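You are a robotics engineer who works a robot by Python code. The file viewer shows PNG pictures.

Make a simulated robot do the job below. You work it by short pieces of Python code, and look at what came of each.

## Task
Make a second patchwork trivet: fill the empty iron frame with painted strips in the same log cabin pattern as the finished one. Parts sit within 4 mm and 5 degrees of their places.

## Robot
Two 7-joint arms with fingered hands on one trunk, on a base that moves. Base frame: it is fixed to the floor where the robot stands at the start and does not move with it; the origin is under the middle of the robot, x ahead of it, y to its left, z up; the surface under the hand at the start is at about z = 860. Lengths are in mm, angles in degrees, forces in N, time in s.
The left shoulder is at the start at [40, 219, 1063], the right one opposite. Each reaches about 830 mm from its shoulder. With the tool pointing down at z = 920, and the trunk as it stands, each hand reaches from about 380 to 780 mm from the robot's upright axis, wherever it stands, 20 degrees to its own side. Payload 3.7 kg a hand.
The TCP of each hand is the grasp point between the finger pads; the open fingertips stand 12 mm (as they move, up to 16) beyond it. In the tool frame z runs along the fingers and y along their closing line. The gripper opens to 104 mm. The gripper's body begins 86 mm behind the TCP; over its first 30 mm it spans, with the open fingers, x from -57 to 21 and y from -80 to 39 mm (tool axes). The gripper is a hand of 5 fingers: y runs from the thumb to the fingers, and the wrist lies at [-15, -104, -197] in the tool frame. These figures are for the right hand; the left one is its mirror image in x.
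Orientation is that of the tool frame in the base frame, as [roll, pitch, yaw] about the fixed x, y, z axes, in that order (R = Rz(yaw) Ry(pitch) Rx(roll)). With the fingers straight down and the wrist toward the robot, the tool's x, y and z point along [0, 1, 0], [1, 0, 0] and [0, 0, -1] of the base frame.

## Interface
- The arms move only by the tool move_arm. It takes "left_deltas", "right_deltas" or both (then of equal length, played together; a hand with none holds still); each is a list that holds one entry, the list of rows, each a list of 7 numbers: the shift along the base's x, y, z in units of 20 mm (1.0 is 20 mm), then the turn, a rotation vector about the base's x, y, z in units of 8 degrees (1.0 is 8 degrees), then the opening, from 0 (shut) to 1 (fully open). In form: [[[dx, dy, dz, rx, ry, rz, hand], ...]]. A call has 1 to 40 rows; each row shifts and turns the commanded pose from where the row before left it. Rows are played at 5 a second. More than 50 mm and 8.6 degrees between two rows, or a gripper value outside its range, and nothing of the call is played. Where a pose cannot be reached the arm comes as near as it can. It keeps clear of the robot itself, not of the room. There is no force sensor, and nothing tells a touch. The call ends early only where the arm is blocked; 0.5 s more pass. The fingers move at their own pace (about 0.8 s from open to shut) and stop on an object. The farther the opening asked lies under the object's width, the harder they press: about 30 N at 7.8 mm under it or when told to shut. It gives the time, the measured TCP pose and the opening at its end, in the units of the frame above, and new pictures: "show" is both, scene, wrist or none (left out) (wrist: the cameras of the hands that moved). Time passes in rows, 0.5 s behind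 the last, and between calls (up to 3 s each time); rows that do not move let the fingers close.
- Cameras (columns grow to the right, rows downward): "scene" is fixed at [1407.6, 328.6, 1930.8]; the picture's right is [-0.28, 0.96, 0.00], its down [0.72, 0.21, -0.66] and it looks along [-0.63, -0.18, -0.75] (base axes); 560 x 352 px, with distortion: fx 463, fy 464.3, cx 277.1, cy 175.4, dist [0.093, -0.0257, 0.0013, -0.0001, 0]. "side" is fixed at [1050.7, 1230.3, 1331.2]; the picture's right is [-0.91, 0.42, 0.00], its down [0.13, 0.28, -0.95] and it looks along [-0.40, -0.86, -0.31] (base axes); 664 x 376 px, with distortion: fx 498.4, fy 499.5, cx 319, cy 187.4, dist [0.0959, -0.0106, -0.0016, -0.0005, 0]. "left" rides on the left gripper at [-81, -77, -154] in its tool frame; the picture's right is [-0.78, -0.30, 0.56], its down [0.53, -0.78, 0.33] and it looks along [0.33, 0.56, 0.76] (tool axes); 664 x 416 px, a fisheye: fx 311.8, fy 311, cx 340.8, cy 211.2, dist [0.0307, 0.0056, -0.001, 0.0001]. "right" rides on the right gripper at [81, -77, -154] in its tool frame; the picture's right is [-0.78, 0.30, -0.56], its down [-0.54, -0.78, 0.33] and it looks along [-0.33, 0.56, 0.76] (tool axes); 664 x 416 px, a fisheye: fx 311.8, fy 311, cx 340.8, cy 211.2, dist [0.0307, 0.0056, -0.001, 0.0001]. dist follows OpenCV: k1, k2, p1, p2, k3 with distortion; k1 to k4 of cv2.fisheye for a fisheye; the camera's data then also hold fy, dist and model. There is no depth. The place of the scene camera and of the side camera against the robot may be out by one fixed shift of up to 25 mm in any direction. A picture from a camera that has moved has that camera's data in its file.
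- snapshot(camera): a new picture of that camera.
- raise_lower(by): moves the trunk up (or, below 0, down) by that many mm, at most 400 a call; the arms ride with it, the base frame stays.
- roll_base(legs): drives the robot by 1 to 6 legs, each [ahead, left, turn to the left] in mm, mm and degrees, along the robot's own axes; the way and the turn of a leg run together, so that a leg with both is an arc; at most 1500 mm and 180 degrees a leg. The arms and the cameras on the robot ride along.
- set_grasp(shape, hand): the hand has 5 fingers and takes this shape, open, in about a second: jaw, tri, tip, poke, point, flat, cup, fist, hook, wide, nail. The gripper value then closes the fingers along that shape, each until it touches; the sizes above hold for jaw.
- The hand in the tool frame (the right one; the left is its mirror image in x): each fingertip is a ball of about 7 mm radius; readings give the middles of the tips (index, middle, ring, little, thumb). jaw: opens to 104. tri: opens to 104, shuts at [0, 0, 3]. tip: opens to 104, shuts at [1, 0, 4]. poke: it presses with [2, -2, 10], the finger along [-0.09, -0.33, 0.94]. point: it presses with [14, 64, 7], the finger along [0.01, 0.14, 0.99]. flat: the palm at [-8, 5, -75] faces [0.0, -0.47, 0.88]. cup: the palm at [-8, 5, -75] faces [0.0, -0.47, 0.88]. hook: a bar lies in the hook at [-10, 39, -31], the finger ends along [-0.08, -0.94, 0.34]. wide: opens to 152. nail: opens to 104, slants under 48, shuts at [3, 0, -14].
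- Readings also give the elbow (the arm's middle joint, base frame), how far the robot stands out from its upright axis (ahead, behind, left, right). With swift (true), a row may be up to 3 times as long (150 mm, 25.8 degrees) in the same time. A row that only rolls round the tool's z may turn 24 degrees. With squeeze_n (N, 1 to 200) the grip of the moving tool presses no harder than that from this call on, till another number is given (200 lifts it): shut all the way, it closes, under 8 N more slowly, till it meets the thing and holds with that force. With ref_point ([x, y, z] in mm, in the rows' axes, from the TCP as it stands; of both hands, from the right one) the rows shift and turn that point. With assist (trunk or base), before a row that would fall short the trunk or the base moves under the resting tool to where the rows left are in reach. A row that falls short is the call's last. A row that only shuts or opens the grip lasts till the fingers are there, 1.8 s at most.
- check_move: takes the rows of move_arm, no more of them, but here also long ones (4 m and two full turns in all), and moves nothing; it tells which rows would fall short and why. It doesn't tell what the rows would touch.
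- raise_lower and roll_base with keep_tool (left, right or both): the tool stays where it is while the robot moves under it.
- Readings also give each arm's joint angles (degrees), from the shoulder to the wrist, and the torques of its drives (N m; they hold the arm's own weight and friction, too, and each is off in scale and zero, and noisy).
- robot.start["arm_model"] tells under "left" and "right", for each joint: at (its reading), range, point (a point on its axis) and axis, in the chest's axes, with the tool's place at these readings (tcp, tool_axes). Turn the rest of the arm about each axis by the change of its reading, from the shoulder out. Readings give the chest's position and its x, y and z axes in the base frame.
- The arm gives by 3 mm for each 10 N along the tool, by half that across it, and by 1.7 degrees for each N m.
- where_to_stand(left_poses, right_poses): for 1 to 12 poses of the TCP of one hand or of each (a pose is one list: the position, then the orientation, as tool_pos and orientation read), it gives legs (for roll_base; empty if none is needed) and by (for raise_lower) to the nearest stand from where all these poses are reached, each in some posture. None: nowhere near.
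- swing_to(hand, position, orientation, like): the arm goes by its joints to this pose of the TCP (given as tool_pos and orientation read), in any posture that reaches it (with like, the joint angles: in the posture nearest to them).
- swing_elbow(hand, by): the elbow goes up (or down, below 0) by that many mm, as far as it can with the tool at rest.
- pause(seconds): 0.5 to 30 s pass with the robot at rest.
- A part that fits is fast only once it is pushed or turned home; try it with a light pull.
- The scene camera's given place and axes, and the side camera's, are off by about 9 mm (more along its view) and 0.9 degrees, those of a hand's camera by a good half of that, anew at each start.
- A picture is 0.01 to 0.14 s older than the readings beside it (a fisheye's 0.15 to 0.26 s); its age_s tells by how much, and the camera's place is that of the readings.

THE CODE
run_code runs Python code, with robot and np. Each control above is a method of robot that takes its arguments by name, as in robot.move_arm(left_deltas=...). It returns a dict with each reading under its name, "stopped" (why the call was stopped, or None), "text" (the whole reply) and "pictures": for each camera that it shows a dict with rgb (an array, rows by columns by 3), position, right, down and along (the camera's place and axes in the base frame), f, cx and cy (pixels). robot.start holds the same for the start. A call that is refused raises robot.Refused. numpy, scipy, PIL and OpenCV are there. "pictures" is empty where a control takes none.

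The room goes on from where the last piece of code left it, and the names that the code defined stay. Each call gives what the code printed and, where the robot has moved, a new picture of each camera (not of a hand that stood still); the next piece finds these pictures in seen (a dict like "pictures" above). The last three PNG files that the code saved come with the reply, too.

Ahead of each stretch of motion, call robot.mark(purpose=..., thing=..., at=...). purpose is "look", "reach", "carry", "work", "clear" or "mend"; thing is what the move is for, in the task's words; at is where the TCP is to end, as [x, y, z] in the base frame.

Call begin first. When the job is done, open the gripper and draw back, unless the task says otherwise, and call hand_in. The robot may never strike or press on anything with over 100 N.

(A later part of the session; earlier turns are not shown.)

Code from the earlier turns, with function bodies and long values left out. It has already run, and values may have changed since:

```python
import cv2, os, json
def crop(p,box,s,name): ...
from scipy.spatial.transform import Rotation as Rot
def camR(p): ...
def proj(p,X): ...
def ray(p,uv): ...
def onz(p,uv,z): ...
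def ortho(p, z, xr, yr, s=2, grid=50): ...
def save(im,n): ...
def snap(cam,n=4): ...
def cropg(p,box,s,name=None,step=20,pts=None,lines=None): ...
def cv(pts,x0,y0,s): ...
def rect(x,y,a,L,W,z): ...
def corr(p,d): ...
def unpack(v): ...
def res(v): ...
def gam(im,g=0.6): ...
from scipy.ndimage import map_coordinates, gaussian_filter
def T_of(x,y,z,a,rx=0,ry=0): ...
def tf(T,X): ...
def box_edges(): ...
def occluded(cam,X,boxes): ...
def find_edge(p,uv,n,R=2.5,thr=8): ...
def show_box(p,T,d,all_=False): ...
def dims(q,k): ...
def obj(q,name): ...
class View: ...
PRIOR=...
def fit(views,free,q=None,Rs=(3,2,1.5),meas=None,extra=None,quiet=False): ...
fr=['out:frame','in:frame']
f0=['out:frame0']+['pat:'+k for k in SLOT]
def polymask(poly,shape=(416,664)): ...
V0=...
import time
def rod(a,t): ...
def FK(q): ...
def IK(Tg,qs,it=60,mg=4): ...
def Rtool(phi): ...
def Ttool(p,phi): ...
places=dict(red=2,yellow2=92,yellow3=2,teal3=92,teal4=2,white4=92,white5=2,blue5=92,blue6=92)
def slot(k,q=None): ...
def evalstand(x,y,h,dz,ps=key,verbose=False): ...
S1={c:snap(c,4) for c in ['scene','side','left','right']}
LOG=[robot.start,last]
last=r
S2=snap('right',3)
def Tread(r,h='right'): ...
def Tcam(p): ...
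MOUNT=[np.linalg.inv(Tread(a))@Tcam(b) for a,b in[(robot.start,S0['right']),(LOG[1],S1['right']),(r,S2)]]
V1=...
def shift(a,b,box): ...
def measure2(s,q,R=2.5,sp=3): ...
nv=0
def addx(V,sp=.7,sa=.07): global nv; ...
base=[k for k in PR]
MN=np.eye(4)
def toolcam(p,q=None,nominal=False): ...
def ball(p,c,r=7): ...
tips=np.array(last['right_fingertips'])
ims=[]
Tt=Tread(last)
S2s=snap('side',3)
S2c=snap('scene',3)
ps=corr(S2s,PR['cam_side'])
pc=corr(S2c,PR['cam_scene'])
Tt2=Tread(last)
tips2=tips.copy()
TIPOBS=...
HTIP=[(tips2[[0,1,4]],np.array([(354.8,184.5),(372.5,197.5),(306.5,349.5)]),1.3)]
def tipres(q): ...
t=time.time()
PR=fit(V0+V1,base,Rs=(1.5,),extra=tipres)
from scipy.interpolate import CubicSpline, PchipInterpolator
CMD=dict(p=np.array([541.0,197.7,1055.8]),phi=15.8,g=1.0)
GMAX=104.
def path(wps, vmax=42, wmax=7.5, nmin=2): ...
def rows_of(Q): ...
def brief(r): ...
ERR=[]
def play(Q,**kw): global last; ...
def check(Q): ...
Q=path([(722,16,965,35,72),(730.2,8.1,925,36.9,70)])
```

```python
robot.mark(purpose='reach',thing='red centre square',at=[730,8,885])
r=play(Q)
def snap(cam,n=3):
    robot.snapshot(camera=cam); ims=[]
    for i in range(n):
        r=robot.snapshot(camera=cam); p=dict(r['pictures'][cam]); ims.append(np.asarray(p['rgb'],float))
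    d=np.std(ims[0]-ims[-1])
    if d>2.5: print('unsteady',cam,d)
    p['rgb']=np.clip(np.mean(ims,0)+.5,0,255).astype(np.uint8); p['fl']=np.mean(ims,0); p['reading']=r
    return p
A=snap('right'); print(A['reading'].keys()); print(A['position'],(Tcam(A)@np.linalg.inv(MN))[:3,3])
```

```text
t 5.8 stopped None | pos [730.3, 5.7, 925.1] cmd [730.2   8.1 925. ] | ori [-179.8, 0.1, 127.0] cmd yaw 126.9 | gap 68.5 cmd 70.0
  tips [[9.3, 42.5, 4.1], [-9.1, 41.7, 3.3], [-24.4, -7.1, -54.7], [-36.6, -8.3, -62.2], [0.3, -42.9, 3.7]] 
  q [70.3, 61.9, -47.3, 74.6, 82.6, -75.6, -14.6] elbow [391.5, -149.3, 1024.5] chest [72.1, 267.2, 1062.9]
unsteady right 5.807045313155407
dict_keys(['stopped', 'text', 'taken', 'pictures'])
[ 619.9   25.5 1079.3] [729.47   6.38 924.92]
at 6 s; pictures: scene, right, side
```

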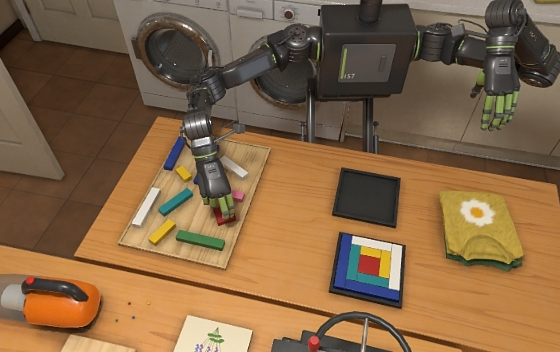

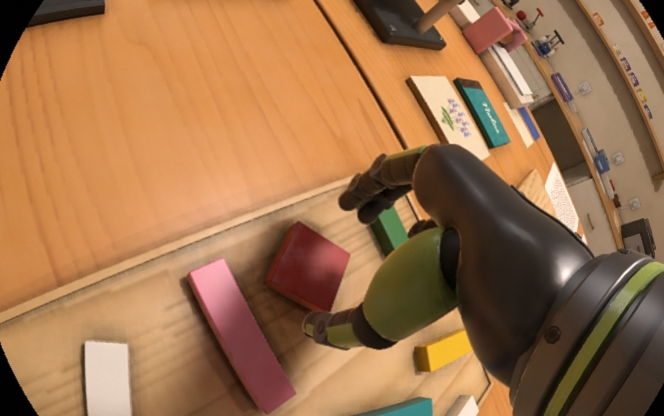

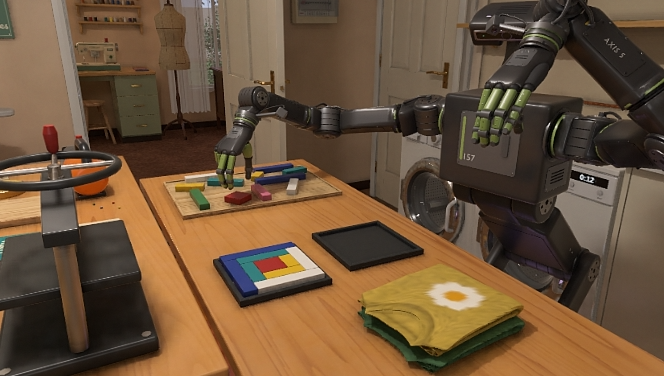

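```python
def snap(cam,n=3):
    ims=[]
    for i in range(14):
        r=robot.snapshot(camera=cam); p=dict(r['pictures'][cam]); ims.append(np.asarray(p['rgb'],float))
        if len(ims)>=n and np.std(ims[-n]-ims[-1])<2.2 and i>=3: break
    else: print('unsteady',cam)
    m=np.mean(ims[-n:],0); p['rgb']=np.clip(m+.5,0,255).astype(np.uint8); p['fl']=m
    return p
def handmask(p,r):
    m=np.zeros((416,664),np.uint8); pc=toolcam(p); tp=np.array(r['right_fingertips']); uv=proj(pc,tp)
    cv2.fillPoly(m,[np.array([(408,165),(425,141),(460,141),(590,248),(664,250),(664,416),(505,416),(470,360),(452,312),(420,335),(385,352),(352,335),(357,290),(385,250),(425,222),(410,200)],np.int32)],1)
    I=lambda a:tuple(int(x) for x in a)
    for i,kn in((0,(425,165)),(1,(425,185))):
        cv2.circle(m,I(uv[i]),13,1,-1); mid=(uv[i]+np.array(kn))/2+[-6,-8]
        cv2.line(m,I(uv[i]+[3,-3]),I(mid),1,28); cv2.line(m,I(mid),kn,1,44)
    if r['right_shape'] in('jaw','wide'):
        for i in(2,3): cv2.circle(m,I(uv[i]),12,1,-1); cv2.line(m,I(uv[i]),(430,200),1,26)
    cv2.circle(m,I(uv[4]),17,1,-1); cv2.line(m,I(uv[4]+[6,2]),(385,315),1,42)
    yy,xx=np.mgrid[:416,:664]; m[np.hypot(xx-340,yy-211)>355]=1
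    return m>0
def rview(objs,occ=()):
    p=snap('right'); V=View('right',p,objs,handmask(p,last),occ=occ); addx(V,1.0,.12); V.r=last; V.cmd=dict(CMD); return V
def Tool(V,q):  # tool pose as seen by the camera
    c=V.camera(q); return Tcam(c)@np.linalg.inv(Tcam(toolcam(V.p,q)))
def showV(V,q,box=(150,120,480,416),sc=4,name='a.png',pts=False,g=.7):
    im=V.draw(q,box,sc,None,g=g,pts=pts); x0,y0,x1,y1=box
    mk=cv2.resize(V.mask[y0:y1,x0:x1].astype(np.uint8),None,fx=sc,fy=sc,interpolation=cv2.INTER_NEAREST)
    cs,_=cv2.findContours(mk,cv2.RETR_LIST,cv2.CHAIN_APPROX_SIMPLE); cv2.drawContours(im,cs,-1,(255,0,255),1)
    if V.cam=='right':
        pc=toolcam(V.p,q)
        for t in np.array(V.r['right_fingertips'])[[0,1,4]]: cv2.polylines(im,[((ball(pc,t,6.5)-[x0,y0]+.5)*sc-.5).astype(np.int32)],False,(0,255,255),1,cv2.LINE_AA)
    if name: save(im,name)
    return im
Va=rview(['tray:'+k for k in ['red','pink','white4','green','yellow3','teal4']])
showV(Va,PR,(70,140,490,416),3,'a.png')
q=fit([Va],[Va.extra],Rs=(4,2.5,1.5)); showV(Va,q,(70,140,490,416),3,'b.png')
print(Tool(Va,q)[:3,3])
```

```text
v5 [-1.31 -0.53 -1.36 -0.02 -0.01  0.12] +- [0.26 0.26 0.15 0.06 0.05 0.04]
median px [('right', 300, 0.2)]
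[727.75   7.33 925.33]
at 6 s; pictures: a.png, b.png
```

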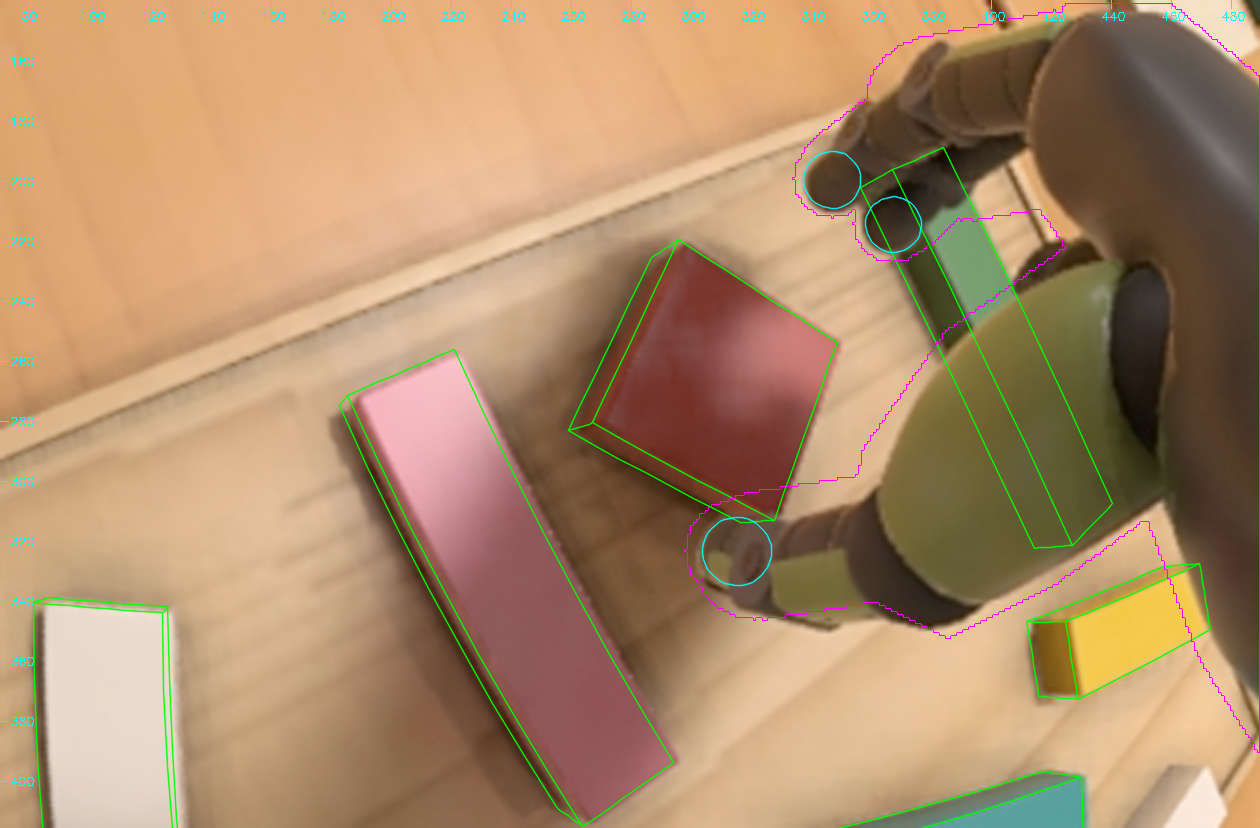

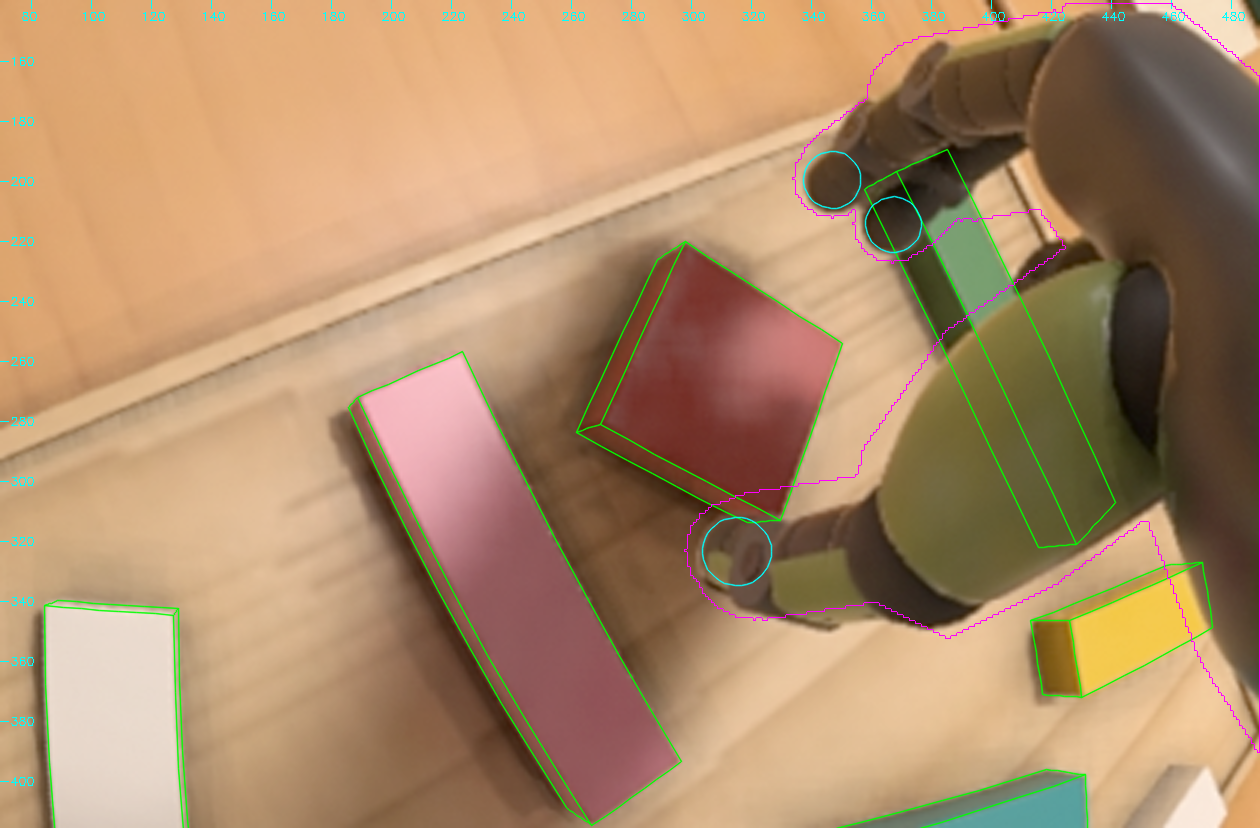

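```python
def seenpose(V,q):
    T=Tool(V,q); return T[:3,3].copy(),np.degrees(np.arctan2(T[1,1],T[0,1]))
def aim(V,q,xyz,phi):
    p,a=seenpose(V,q); da=(phi-a+180)%360-180
    return [*(V.cmd['p']+np.array(xyz)-p),V.cmd['phi']+da]
ZTRAY=lambda q=None:(q or PR)['zt'][0]+(q or PR)['tfl'][0]+(q or PR)['H'][0]
q=fit([Va],['red'],q=q,Rs=(1.5,)); PR[Va.extra]=q[Va.extra]
RV=[Va]
tg=aim(Va,q,[*q['red'][:2],ZTRAY()-.3],q['red'][2]); print(tg,seenpose(Va,q))
Q=path([(tg[0],tg[1],905,tg[3],69),(*tg,68)],vmax=22)
Q=np.vstack([Q,[*tg,68],[*tg,42]]); print(Q)
r=play(Q,squeeze_n=12)
```

```text
red [730.38   8.06  36.75] +- [0.1  0.09 0.32]
median px [('right', 300, 0.2)]
[np.float64(732.8343757176931), np.float64(8.83044375445347), np.float64(885.3547283014711), np.float64(36.72842156874761)] (array([727.75,   7.33, 925.33]), np.float64(36.91925899330526))
[[731.15   8.36 920.11  36.84  69.76]
 [732.83   8.83 905.29  36.73  69.01]
 [732.83   8.83 890.34  36.73  68.26]
 [732.83   8.83 885.35  36.73  68.  ]
 [732.83   8.83 885.35  36.73  68.  ]
 [732.83   8.83 885.35  36.73  42.  ]]
t 8.0 stopped None | pos [732.3, 8.9, 886.4] cmd [732.8   8.8 885.4] | ori [-179.8, 0.1, 127.0] cmd yaw 126.7 | gap 47.6 cmd 42.0
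  tips [[9.5, 32.1, 3.5], [-8.3, 31.2, 2.7], [-24.4, -6.9, -60.4], [-36.6, -8.4, -66.9], [1.2, -30.5, 3.5]] 
  q [65.0, 62.2, -47.5, 75.1, 82.6, -70.5, -15.3] elbow [389.3, -155.3, 1005.4] chest [72.1, 267.2, 1062.9]
at 8 s; pictures: scene, right, side
```

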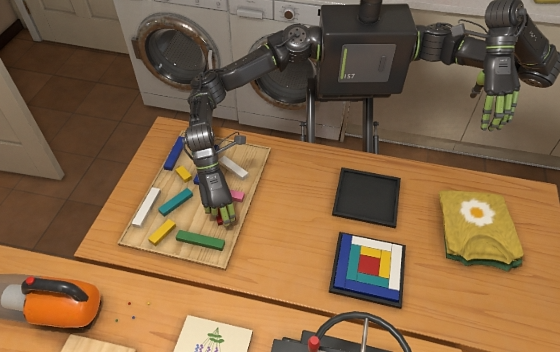

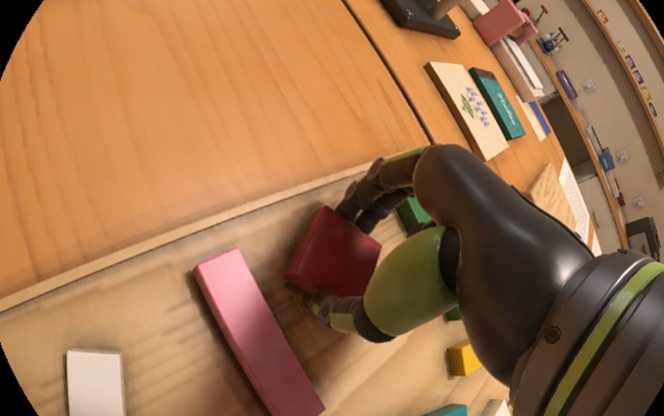

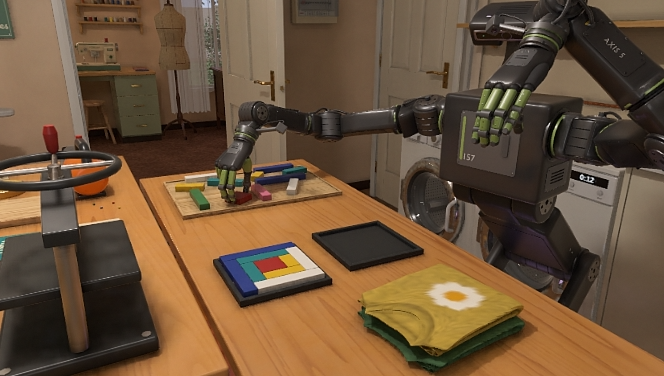

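```python
def handmask(p,r):
    m=np.zeros((416,664),np.uint8); pc=toolcam(p); tp=np.array(r['right_fingertips']); uv=proj(pc,tp)
    cv2.fillPoly(m,[np.array([(408,165),(425,141),(460,141),(590,248),(664,250),(664,416),(505,416),(470,360),(452,312),(420,338),(385,352),(352,335),(358,290),(385,250),(425,222),(410,200)],np.int32)],1)
    I=lambda a:tuple(int(x) for x in a)
    for i,pip,kn in((0,(385,172),(425,165)),(1,(395,190),(425,185))):
        cv2.circle(m,I(uv[i]),13,1,-1); cv2.line(m,I(uv[i]+[1,-2]),pip,1,28); cv2.line(m,pip,kn,1,40)
    if r['right_shape'] in('jaw','wide'):
        for i in(2,3): cv2.circle(m,I(uv[i]),12,1,-1); cv2.line(m,I(uv[i]),(420,200),1,26)
    cv2.circle(m,I(uv[4]),17,1,-1); cv2.line(m,I(uv[4]+[6,6]),(385,315),1,44)
    yy,xx=np.mgrid[:416,:664]; m[np.hypot(xx-340,yy-211)>355]=1
    return m>0
Vb=rview(['tray:'+k for k in ['pink','white4','green','yellow3']],occ=['tray:red'])
q=fit([Vb],[Vb.extra],Rs=(4,2.5,1.5)); PR[Vb.extra]=q[Vb.extra]; print(seenpose(Vb,q)); RV.append(Vb)
# held part: pose in the tool frame (flipped so that z is up)
FL=np.diag([1,-1,-1,1.])
def vob(s,q,name):
    if name.startswith('hand:'):
        k=name[5:]; return Tool(s,q)@FL@T_of(*q['hand_'+k]),dims(q,k.split('@')[0])
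    return obj(q,name)
View.ob=vob
def hand_init(V,q,k,T):
    M=np.linalg.inv(Tool(V,q)@FL)@T; e=Rot.from_matrix(M[:3,:3]).as_euler('xyz',degrees=True)
    PR['hand_'+k]=np.array([*M[:3,3],e[2],e[0],e[1]]); PRIOR['hand_'+k]=(PR['hand_'+k].copy(),np.array([3,3,.7,4,1.5,1.5]))
hand_init(Vb,PR,'red',obj(PR,'tray:red')[0]); print(PR['hand_red'])
Vh=View('right',Vb.p,['hand:red'],Vb.mask); Vh.extra=Vb.extra; Vh.r=Vb.r; Vh.cmd=Vb.cmd
q=fit([Vh],['hand_red'],Rs=(4,2.5,1.5)); PR['hand_red']=q['hand_red']; showV(Vh,q,(250,170,420,350),6,pts=True)
print(Vh.ob(q,'hand:red')[0])
```

```text
v6 [-1.85  0.9  -0.76  0.02  0.15  0.02] +- [0.27 0.23 0.14 0.07 0.06 0.06]
median px [('right', 140, 0.33)]
(array([730.53,   7.44, 885.21]), np.float64(36.91513321806461))
[  0.72  -0.16   0.78 -90.04   0.12  -0.33]
hand_red [ -0.92  -0.9   -0.31 -90.58   1.28   0.97] +- [0.19 0.23 0.46 0.25 0.39 0.89]
median px [('right', 56, 0.15)]
[[  0.81  -0.59   0.03 731.8 ]
 [  0.59   0.81  -0.     7.24]
 [ -0.02   0.02   1.   884.9 ]
 [  0.     0.     0.     1.  ]]
at 8 s; pictures: a.png
```

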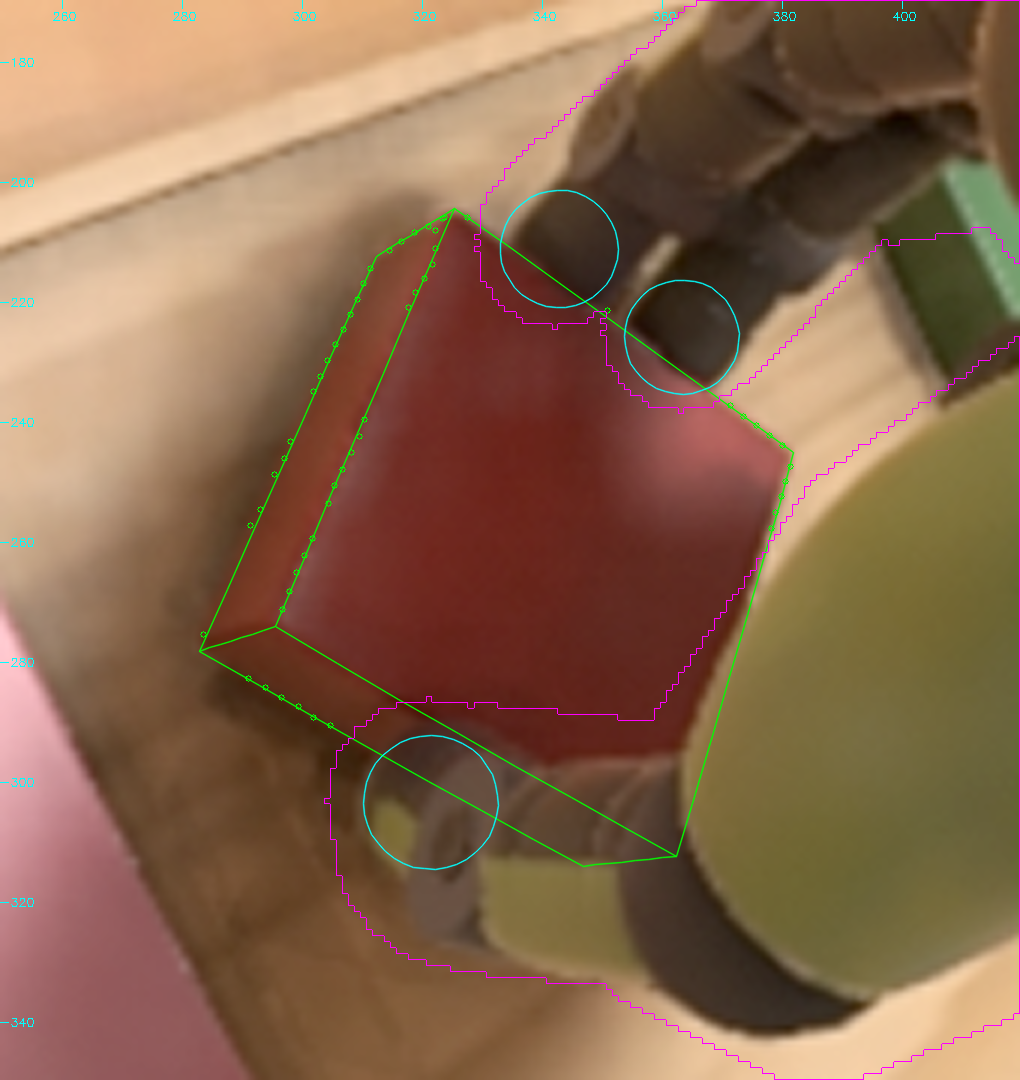

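```python
def tool_for(k,Tpiece,q=None):
    # tool position and yaw (tool upright) that bring the held part to Tpiece
    h=(q or PR)['hand_'+k]; a=np.degrees(np.arctan2(Tpiece[1,0],Tpiece[0,0]))
    yaw=a-h[3]; phi=yaw-90
    sym=90 if k=='red' else 180
    phi=places[k]+((phi-places[k]+sym/2)%sym-sym/2)
    return Tpiece[:3,3]-(Rtool(phi)@FL[:3,:3])@h[:3],phi
def carry(k,hover=20,off=(0,0),ztr=945):
    p,phi=tool_for(k,slot(k)); g=CMD['g']*GMAX; s=CMD['p']; e=p+[off[0],off[1],hover]
    d=e-s; d[2]=0; L=np.linalg.norm(d); u=d/L; a0=CMD['phi']
    Q=path([(s[0],s[1],s[2]+22,a0,g),(*(s+u*45)[:2],ztr-8,a0+(phi-a0)*.1,g),(*(s+d/2)[:2],ztr,a0+(phi-a0)*.5,g),(*(e-u*45)[:2],ztr-10,a0+(phi-a0)*.93,g),(*e,phi,g)],vmax=44)
    return Q,p
Q,p=carry('red'); print(Q); check(Q)
robot.mark(purpose='carry',thing='red centre square',at=[float(x) for x in p.round()])
r=play(Q)
```

```text
[[732.83   8.83 894.91  36.73  42.  ]
 [729.05  16.59 920.55  36.08  42.  ]
 [712.36  50.78 937.22  33.15  42.  ]
 [694.    88.39 941.17  29.68  42.  ]
 [675.58 126.13 943.44  26.07  42.  ]
 [657.14 163.9  944.69  22.38  42.  ]
 [638.7  201.68 944.96  18.63  42.  ]
 [620.26 239.46 944.    14.57  42.  ]
 [601.83 277.2  941.86  10.4   42.  ]
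 [583.46 314.84 938.25   6.53  42.  ]
 [565.62 351.39 928.98   3.69  42.  ]
 [555.91 371.28 910.91   2.51  42.  ]
 [553.07 377.1  903.89   2.29  42.  ]]
every row is in reach
right fingertips at the last pose, as now bent (base frame): [[584.0, 387.0, 900.0], [584.0, 370.0, 901.0], [547.0, 351.0, 964.0], [546.0, 340.0, 970.0], [522.0, 376.0, 901.0]]
t 11.6 stopped None | pos [552.1, 377.1, 904.9] cmd [553.1 377.1 903.9] | ori [-179.9, 0.1, 92.4] cmd yaw 92.3 | gap 40.9 cmd 42.0
  tips [[9.7, 28.5, 3.6], [-8.8, 27.4, 4.5], [-24.7, -7.2, -56.6], [-36.4, -8.5, -61.9], [-0.4, -29.2, 3.1]] 
  q [88.5, 19.4, -80.8, 104.9, 53.4, -102.4, 91.7] elbow [486.4, 67.4, 1058.5] chest [70.8, 268.4, 1063.3]
at 12 s; pictures: scene, right, side
```

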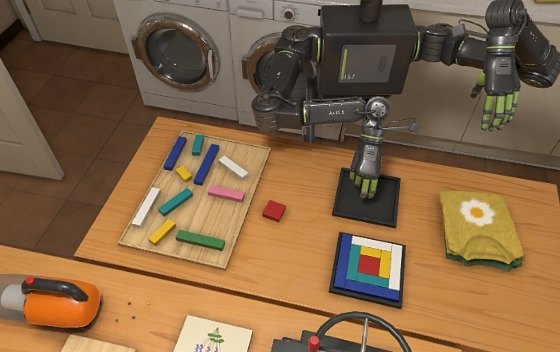

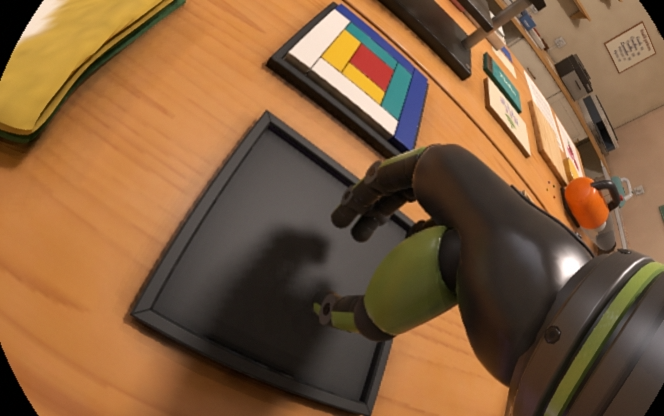

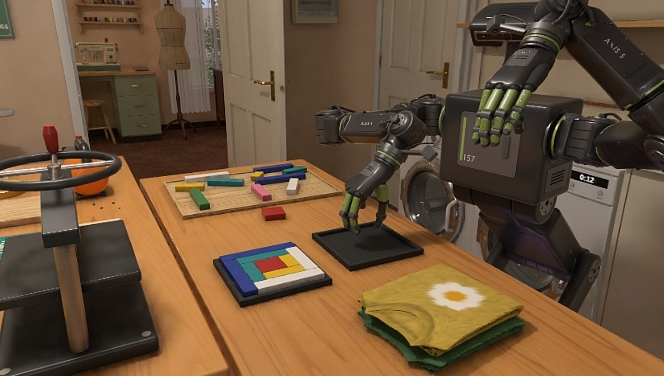

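```python
fs=sorted(os.listdir('pics')); print([f for f in fs if f.endswith('side.png')][-8:])
Sg=snap('side'); Cg=snap('scene'); Lg=snap('left')
Vc=rview(fr+f0); q=fit([Vc],[Vc.extra],Rs=(4,2.5,1.5)); PR[Vc.extra]=q[Vc.extra]; print(seenpose(Vc,q)); RV.append(Vc)
showV(Vc,q,(120,0,450,416),3,'a.png',pts=True)
ps=corr(Sg,PR['cam_side']); Tc=Tool(Vc,PR); tp=tf(Tc,np.array(last['right_fingertips'])[[0,1,4]])
ps['rgb']=gam(ps['rgb'],.6)
a=cropg(ps,(335,195,400,245),12,lines=[ball(ps,t) for t in tp],step=10)
b=cropg(ps,(335,195,400,245),12,step=10)
save(np.hstack([a,b]),'b.png')
pl=V1[1].camera(PR); pl['rgb']=gam(Lg['rgb'],.6); print(Lg['position'],S1['left']['position'])
cropg(pl,(500,80,664,260),6,'c.png',lines=[ball(pl,t) for t in tp]+show_box(pl,*obj(PR,'out:frame')),step=10)
```

```text
['058_side.png', '059_side.png', '060_side.png', '061_side.png', '066_side.png', '072_side.png', '078_side.png', '091_side.png']
v7 [ 1.39  3.47  0.41 -0.1   0.25  0.13] +- [0.24 0.19 0.13 0.03 0.05 0.03]
median px [('right', 569, 0.23)]
(array([551.88, 373.25, 904.96]), np.float64(2.1050708918556817))
[ 379.   505.1 1293.9] [ 377.9  501.8 1294.4]
at 12 s; pictures: a.png, b.png, c.png
```

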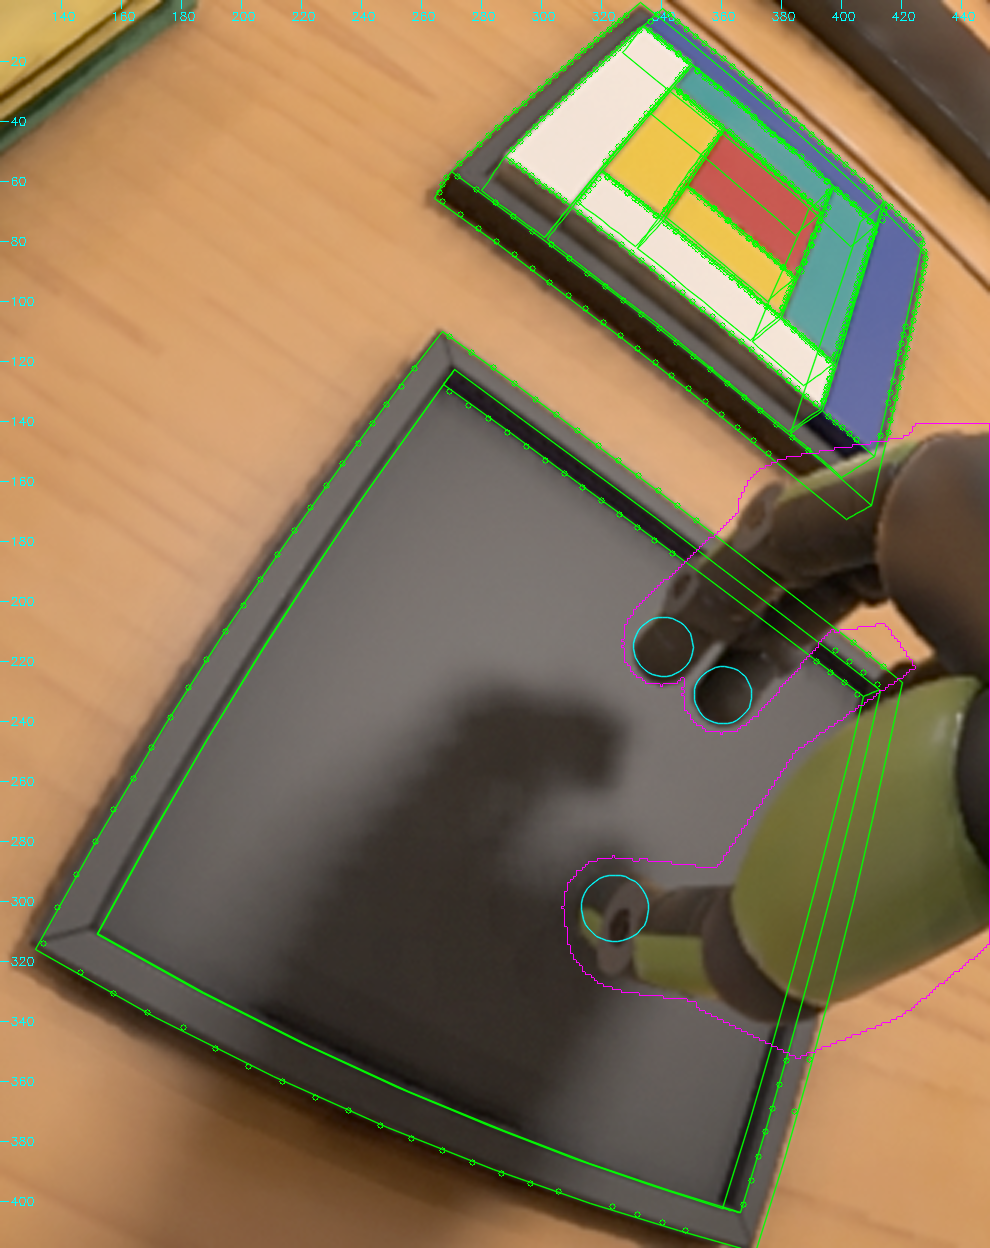

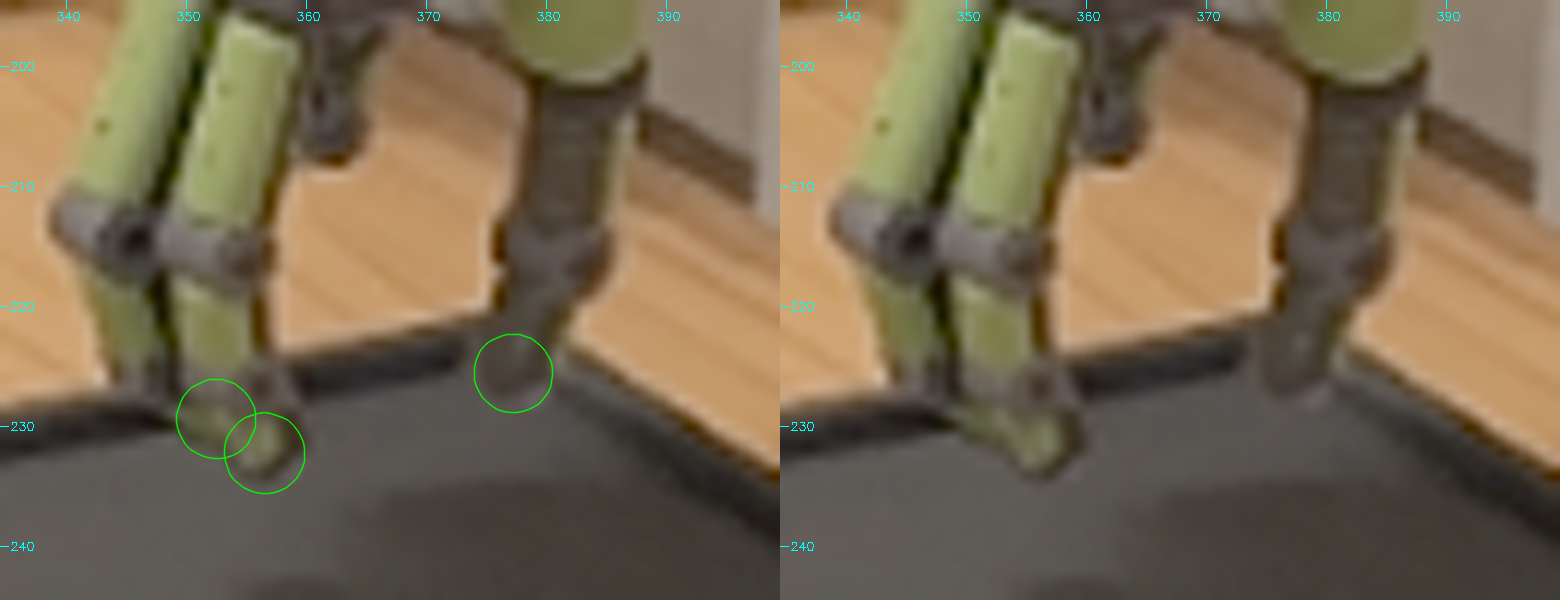

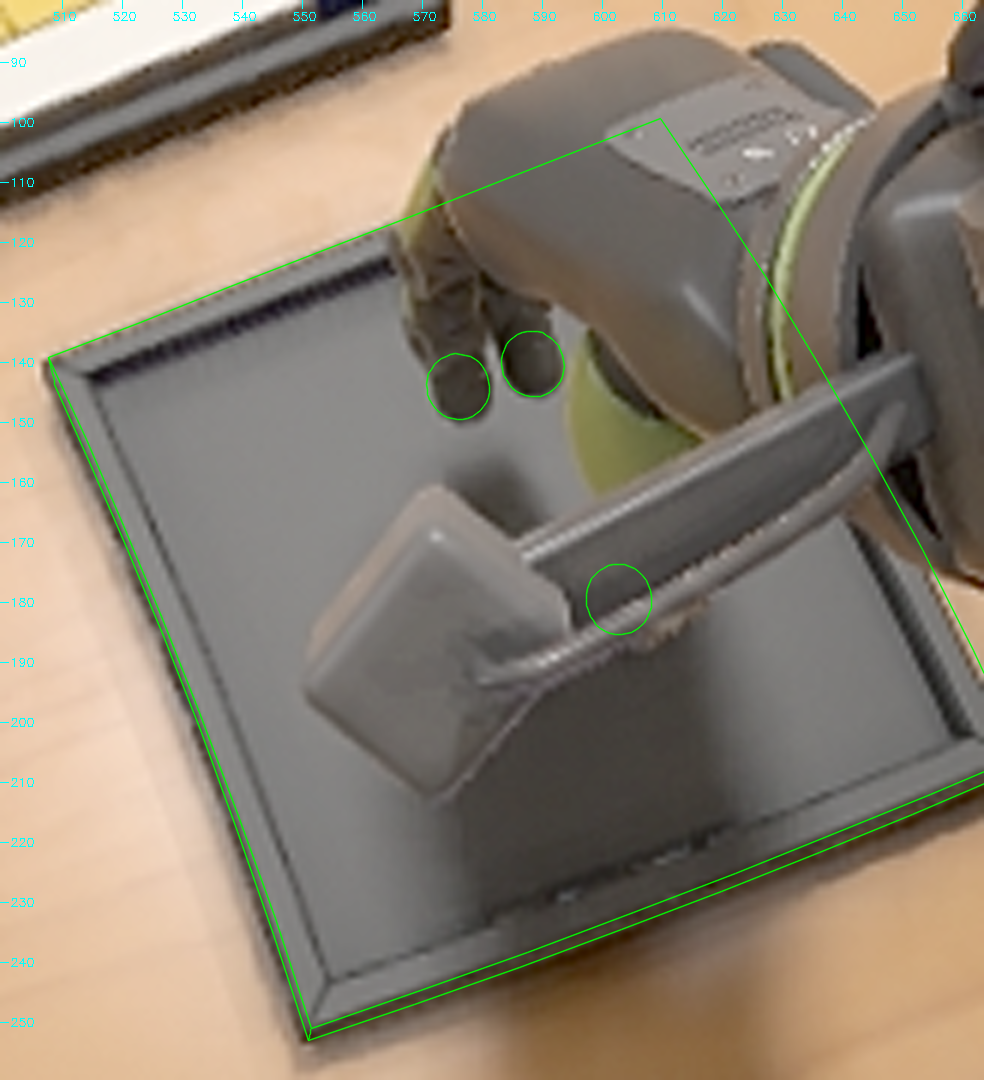

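```python
_obj=obj
def obj(q,name):
    kind,_,k=name.partition(':')
    if kind=='table': return T_of(*q['tab_'+k][:2],q['zt'][0]+q['H'][0],q['tab_'+k][2]),dims(q,k)
    return _obj(q,name)
cs=corr(Cg,PR['cam_scene'])
rgb=Cg['fl']; m=(rgb[...,0]>120)&(rgb[...,1]<60)&(rgb[...,2]<70); m[:, :255]=0; m[:,300:]=0; m[:190]=0; m[230:]=0
ys,xs_=np.nonzero(m); X=onz(cs,np.c_[xs_,ys],878); rc=cv2.minAreaRect(X[:,:2].astype(np.float32)); print(rc)
PR['tab_red']=np.array([*rc[0],rc[2]])
Vs=[View('scene',Cg,['table:red']),View('side',Sg,['table:red'])]
q=fit(Vs,['tab_red'],Rs=(2.5,1.5)); PR['tab_red']=q['tab_red']
save(np.hstack([Vs[0].draw(q,(250,190,300,230),12),Vs[1].draw(q,(250,192,300,232),12)]),'a.png')
# rim profiles from the close view
pp=Vc.camera(PR); Tf=obj(PR,'out:frame')[0]
for nm,fn,rng in [('far',lambda s,t:[s,t,0],(10,65)),('+y',lambda s,t:[t,s,0],(-60,60)),('near',lambda s,t:[-s,t,0],(-40,65)),('-y',lambda s,t:[t,-s,0],(-70,-50))]:
    ss=np.arange(70,90,.75); out=[]
    for s in ss:
        uv=proj(pp,tf(Tf,np.array([fn(s,t) for t in np.arange(*rng,2.)]))); out.append(map_coordinates(pp['fl'][...,1],[uv[:,1],uv[:,0]],order=3).mean())
    print(nm,' '.join('%.1f:%d'%(a,b) for a,b in zip(ss,out)))
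print(tf(np.linalg.inv(Tf),pp['position']))
```

```text
((678.8662109375, 137.24356079101562), (52.64238739013672, 51.40802001953125), 84.27812194824219)
tab_red [676.87 134.79  81.6 ] +- [0.29 0.35 0.96]
median px [('scene', 25, 0.09), ('side', 23, 0.15)]
far 70.0:59 70.8:50 71.5:33 72.2:16 73.0:8 73.8:9 74.5:11 75.2:10 76.0:9 76.8:10 77.5:13 78.2:21 79.0:37 79.8:59 80.5:75 81.2:80 82.0:80 82.8:79 83.5:78 84.2:75 85.0:73 85.8:80 86.5:101 87.2:124 88.0:136 88.8:139 89.5:138
+y 70.0:71 70.8:71 71.5:70 72.2:70 73.0:70 73.8:69 74.5:68 75.2:67 76.0:66 76.8:66 77.5:65 78.2:53 79.0:36 79.8:44 80.5:68 81.2:74 82.0:73 82.8:73 83.5:72 84.2:72 85.0:72 85.8:71 86.5:54 87.2:43 88.0:57 88.8:65 89.5:74
near 70.0:30 70.8:30 71.5:29 72.2:28 73.0:26 73.8:24 74.5:24 75.2:22 76.0:20 76.8:21 77.5:23 78.2:24 79.0:31 79.8:32 80.5:32 81.2:32 82.0:32 82.8:32 83.5:32 84.2:32 85.0:25 85.8:19 86.5:13 87.2:8 88.0:11 88.8:14 89.5:17
-y 70.0:34 70.8:18 71.5:9 72.2:9 73.0:11 73.8:12 74.5:15 75.2:22 76.0:29 76.8:32 77.5:37 78.2:49 79.0:58 79.8:60 80.5:59 81.2:59 82.0:59 82.8:57 83.5:55 84.2:59 85.0:80 85.8:104 86.5:112 87.2:111 88.0:110 88.8:110 89.5:112
[-83.54  77.89 183.68]
at 12 s; pictures: a.png
```

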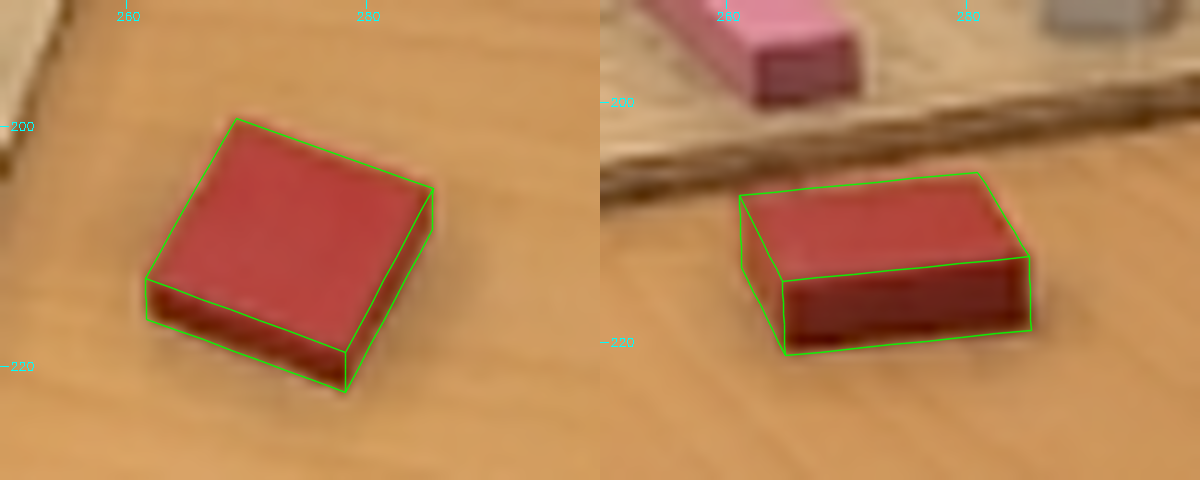

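```python
PR['FI'][:]=157.8
def setg(Q,sched):
    Q=np.array(Q,float); g=np.full(len(Q),CMD['g']*GMAX)
    for i,v in sched: g[i:]=v
    Q[:,4]=g; return Q
def rows_of(Q):
    prev=np.r_[CMD['p'],CMD['phi']]; R=[]
    for w in Q:
        d=np.array(w[:4])-prev; prev=np.array(w[:4],float); R.append([d[0]/20,d[1]/20,d[2]/20,0,0,d[3]/8,round(float(np.clip(w[4]/GMAX,0,1)),4)])
    return [[list(map(float,x)) for x in R]]
Q=setg(path([(575,335,922,0,0),(660,170,920,-7,0),(678.5,137,902,-8.4,0)]),[(1,70)]); print(Q)
robot.mark(purpose='mend',thing='red centre square',at=[677,135,875])
r=play(Q)
Vd=rview(['table:red','tray:pink','tray:white4','tray:green']+fr)
showV(Vd,PR,(0,0,664,416),2,'a.png')
```

```text
[[556.78 370.01 908.67   1.87  42.  ]
 [568.52 347.47 920.13   0.63  70.  ]
 [587.26 311.15 921.96  -1.12  70.  ]
 [605.88 274.59 921.76  -2.7   70.  ]
 [624.5  238.03 921.42  -4.21  70.  ]
 [643.28 201.56 920.86  -5.7   70.  ]
 [662.53 165.38 919.44  -7.2   70.  ]
 [674.73 143.51 907.52  -8.12  70.  ]
 [678.5  137.   902.    -8.4   70.  ]]
t 14.4 stopped None | pos [677.0, 136.5, 903.1] cmd [678.5 137.  902. ] | ori [-179.6, 0.0, 81.7] cmd yaw 81.6 | gap 67.8 cmd 70.0
  tips [[9.7, 41.4, 3.9], [-8.7, 41.3, 3.3], [-24.7, -7.2, -56.6], [-36.4, -8.5, -61.9], [0.0, -43.1, 2.8]] 
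  q [86.3, 54.4, -78.1, 103.0, 55.0, -87.2, 70.5] elbow [427.7, -113.1, 1052.3] chest [70.9, 267.9, 1063.8]
at 14 s; pictures: scene, right, side, a.png
```

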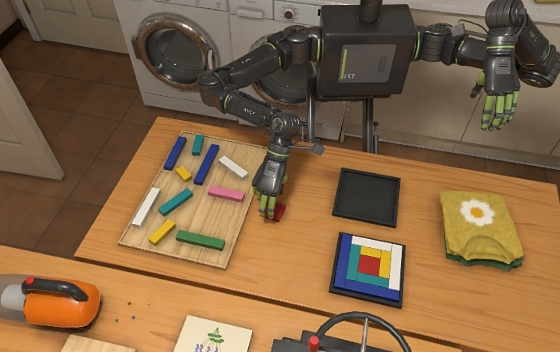

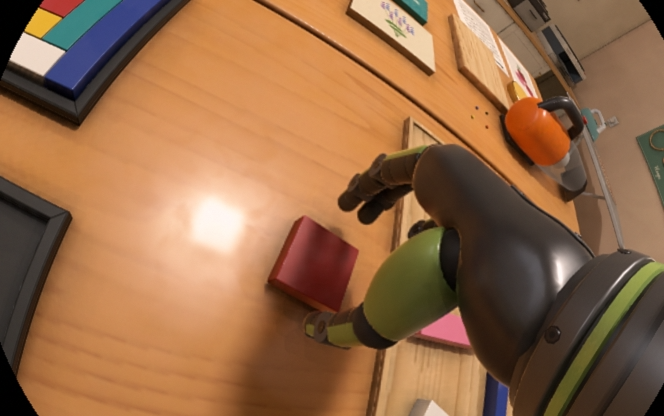

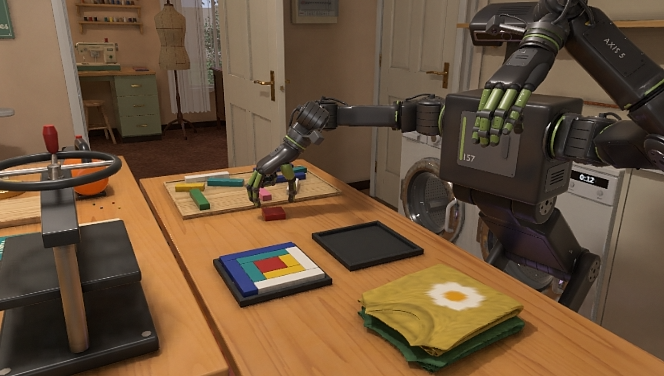

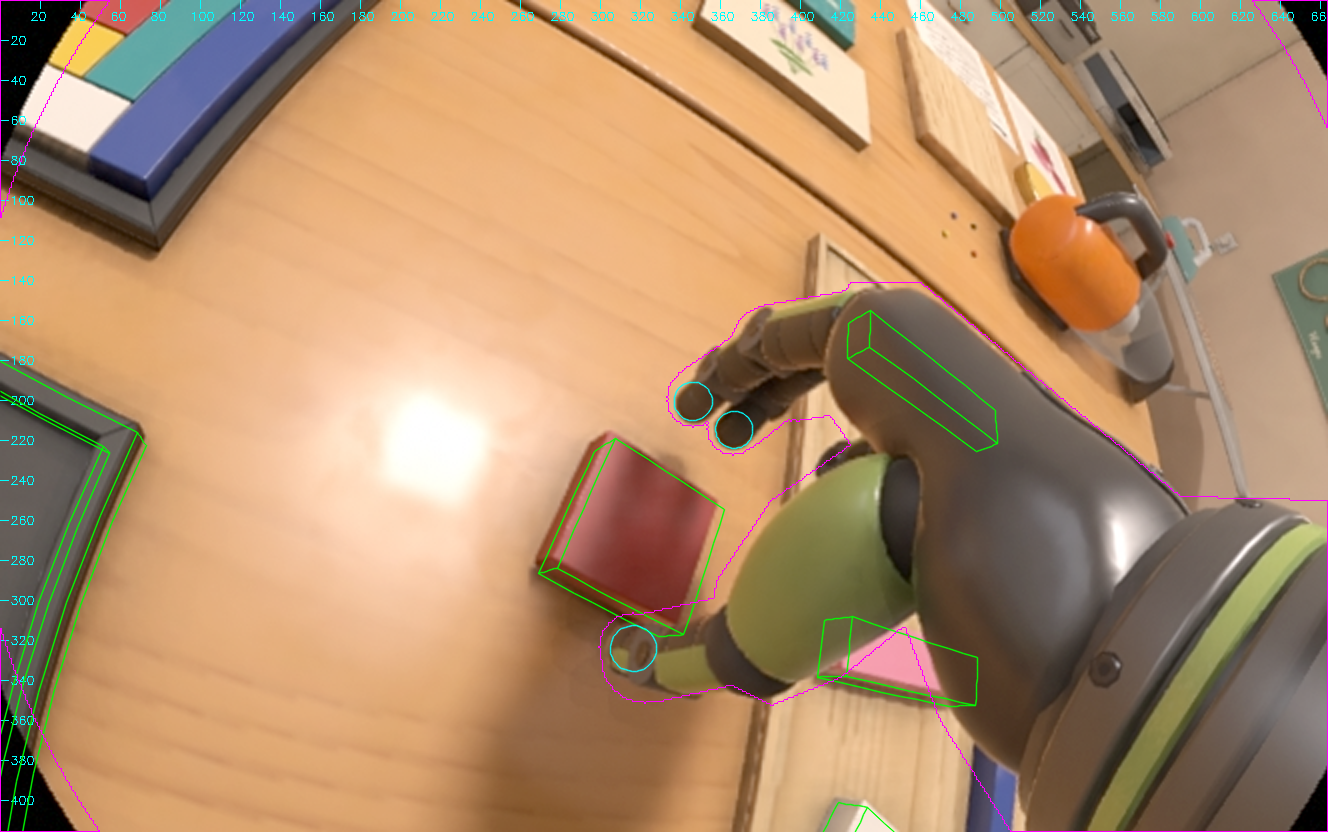

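```python
def addx(V,sp=2.,sa=.2):
    global nv
    nv+=1; k='v%d'%nv; V.extra=k; PR[k]=np.zeros(6); PRIOR[k]=(np.zeros(6),np.r_[[sp]*3,[sa]*3]); return k
def rview(objs,occ=()):
    p=snap('right'); V=View('right',p,objs,handmask(p,last),occ=occ); addx(V); V.r=last; V.cmd=dict(CMD); return V
Vd.objs+=f0; addx(Vd)
q=fit([Vd],[Vd.extra],Rs=(5,3)); q=fit([Vd],[Vd.extra,'tab_red'],q=q,Rs=(2.5,1.5)); print(seenpose(Vd,q)); PR.update(q)
showV(Vd,q,(0,0,500,416),2,'a.png')
tg=aim(Vd,q,[*q['tab_red'][:2],q['zt'][0]+q['H'][0]-8+3.4],q['tab_red'][2]-90); print(tg)
assert np.linalg.norm(np.array(tg[:2])-CMD['p'][:2])<5
Q=setg(path([(tg[0],tg[1],890,tg[3],0),(*tg,0)],vmax=18),[])
Q=np.vstack([Q,[*tg,70],[*tg,0]]); print(Q)
r=play(Q,squeeze_n=15)
```

```text
v9 [ 2.28  3.42 -1.87  0.1  -0.03  0.16] +- [0.31 0.24 0.17 0.06 0.09 0.03]
median px [('right', 377, 0.21)]
v9 [ 2.03  3.26 -1.87  0.09 -0.01  0.15] +- [0.36 0.25 0.18 0.07 0.1  0.03]
tab_red [676.93 135.09  81.36] +- [0.12 0.14 0.27]
median px [('right', 385, 0.19)]
(array([674.95, 134.65, 904.01]), np.float64(-8.435872517812802))
[np.float64(680.4812573034086), np.float64(137.44263123172908), np.float64(871.59964157599), np.float64(-8.602992527885045)]
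[[679.41 137.2  898.29  -8.49  70.  ]
 [680.48 137.44 886.9   -8.6   70.  ]
 [680.48 137.44 875.43  -8.6   70.  ]
 [680.48 137.44 871.6   -8.6   70.  ]
 [680.48 137.44 871.6   -8.6   70.  ]
 [680.48 137.44 871.6   -8.6    0.  ]]
t 16.9 stopped None | pos [678.8, 137.2, 871.7] cmd [680.5 137.4 871.6] | ori [-179.6, 0.0, 81.7] cmd yaw 81.4 | gap 47.4 cmd 0.0
  tips [[8.8, 30.3, 4.1], [-9.5, 30.2, 4.2], [-25.4, -7.4, -57.2], [-35.8, -8.2, -63.0], [0.3, -32.0, 2.8]] 
  q [82.8, 54.4, -79.1, 102.8, 52.0, -84.1, 72.0] elbow [428.9, -114.1, 1040.5] chest [70.8, 267.9, 1063.8]
at 17 s; pictures: scene, right, side, a.png
```

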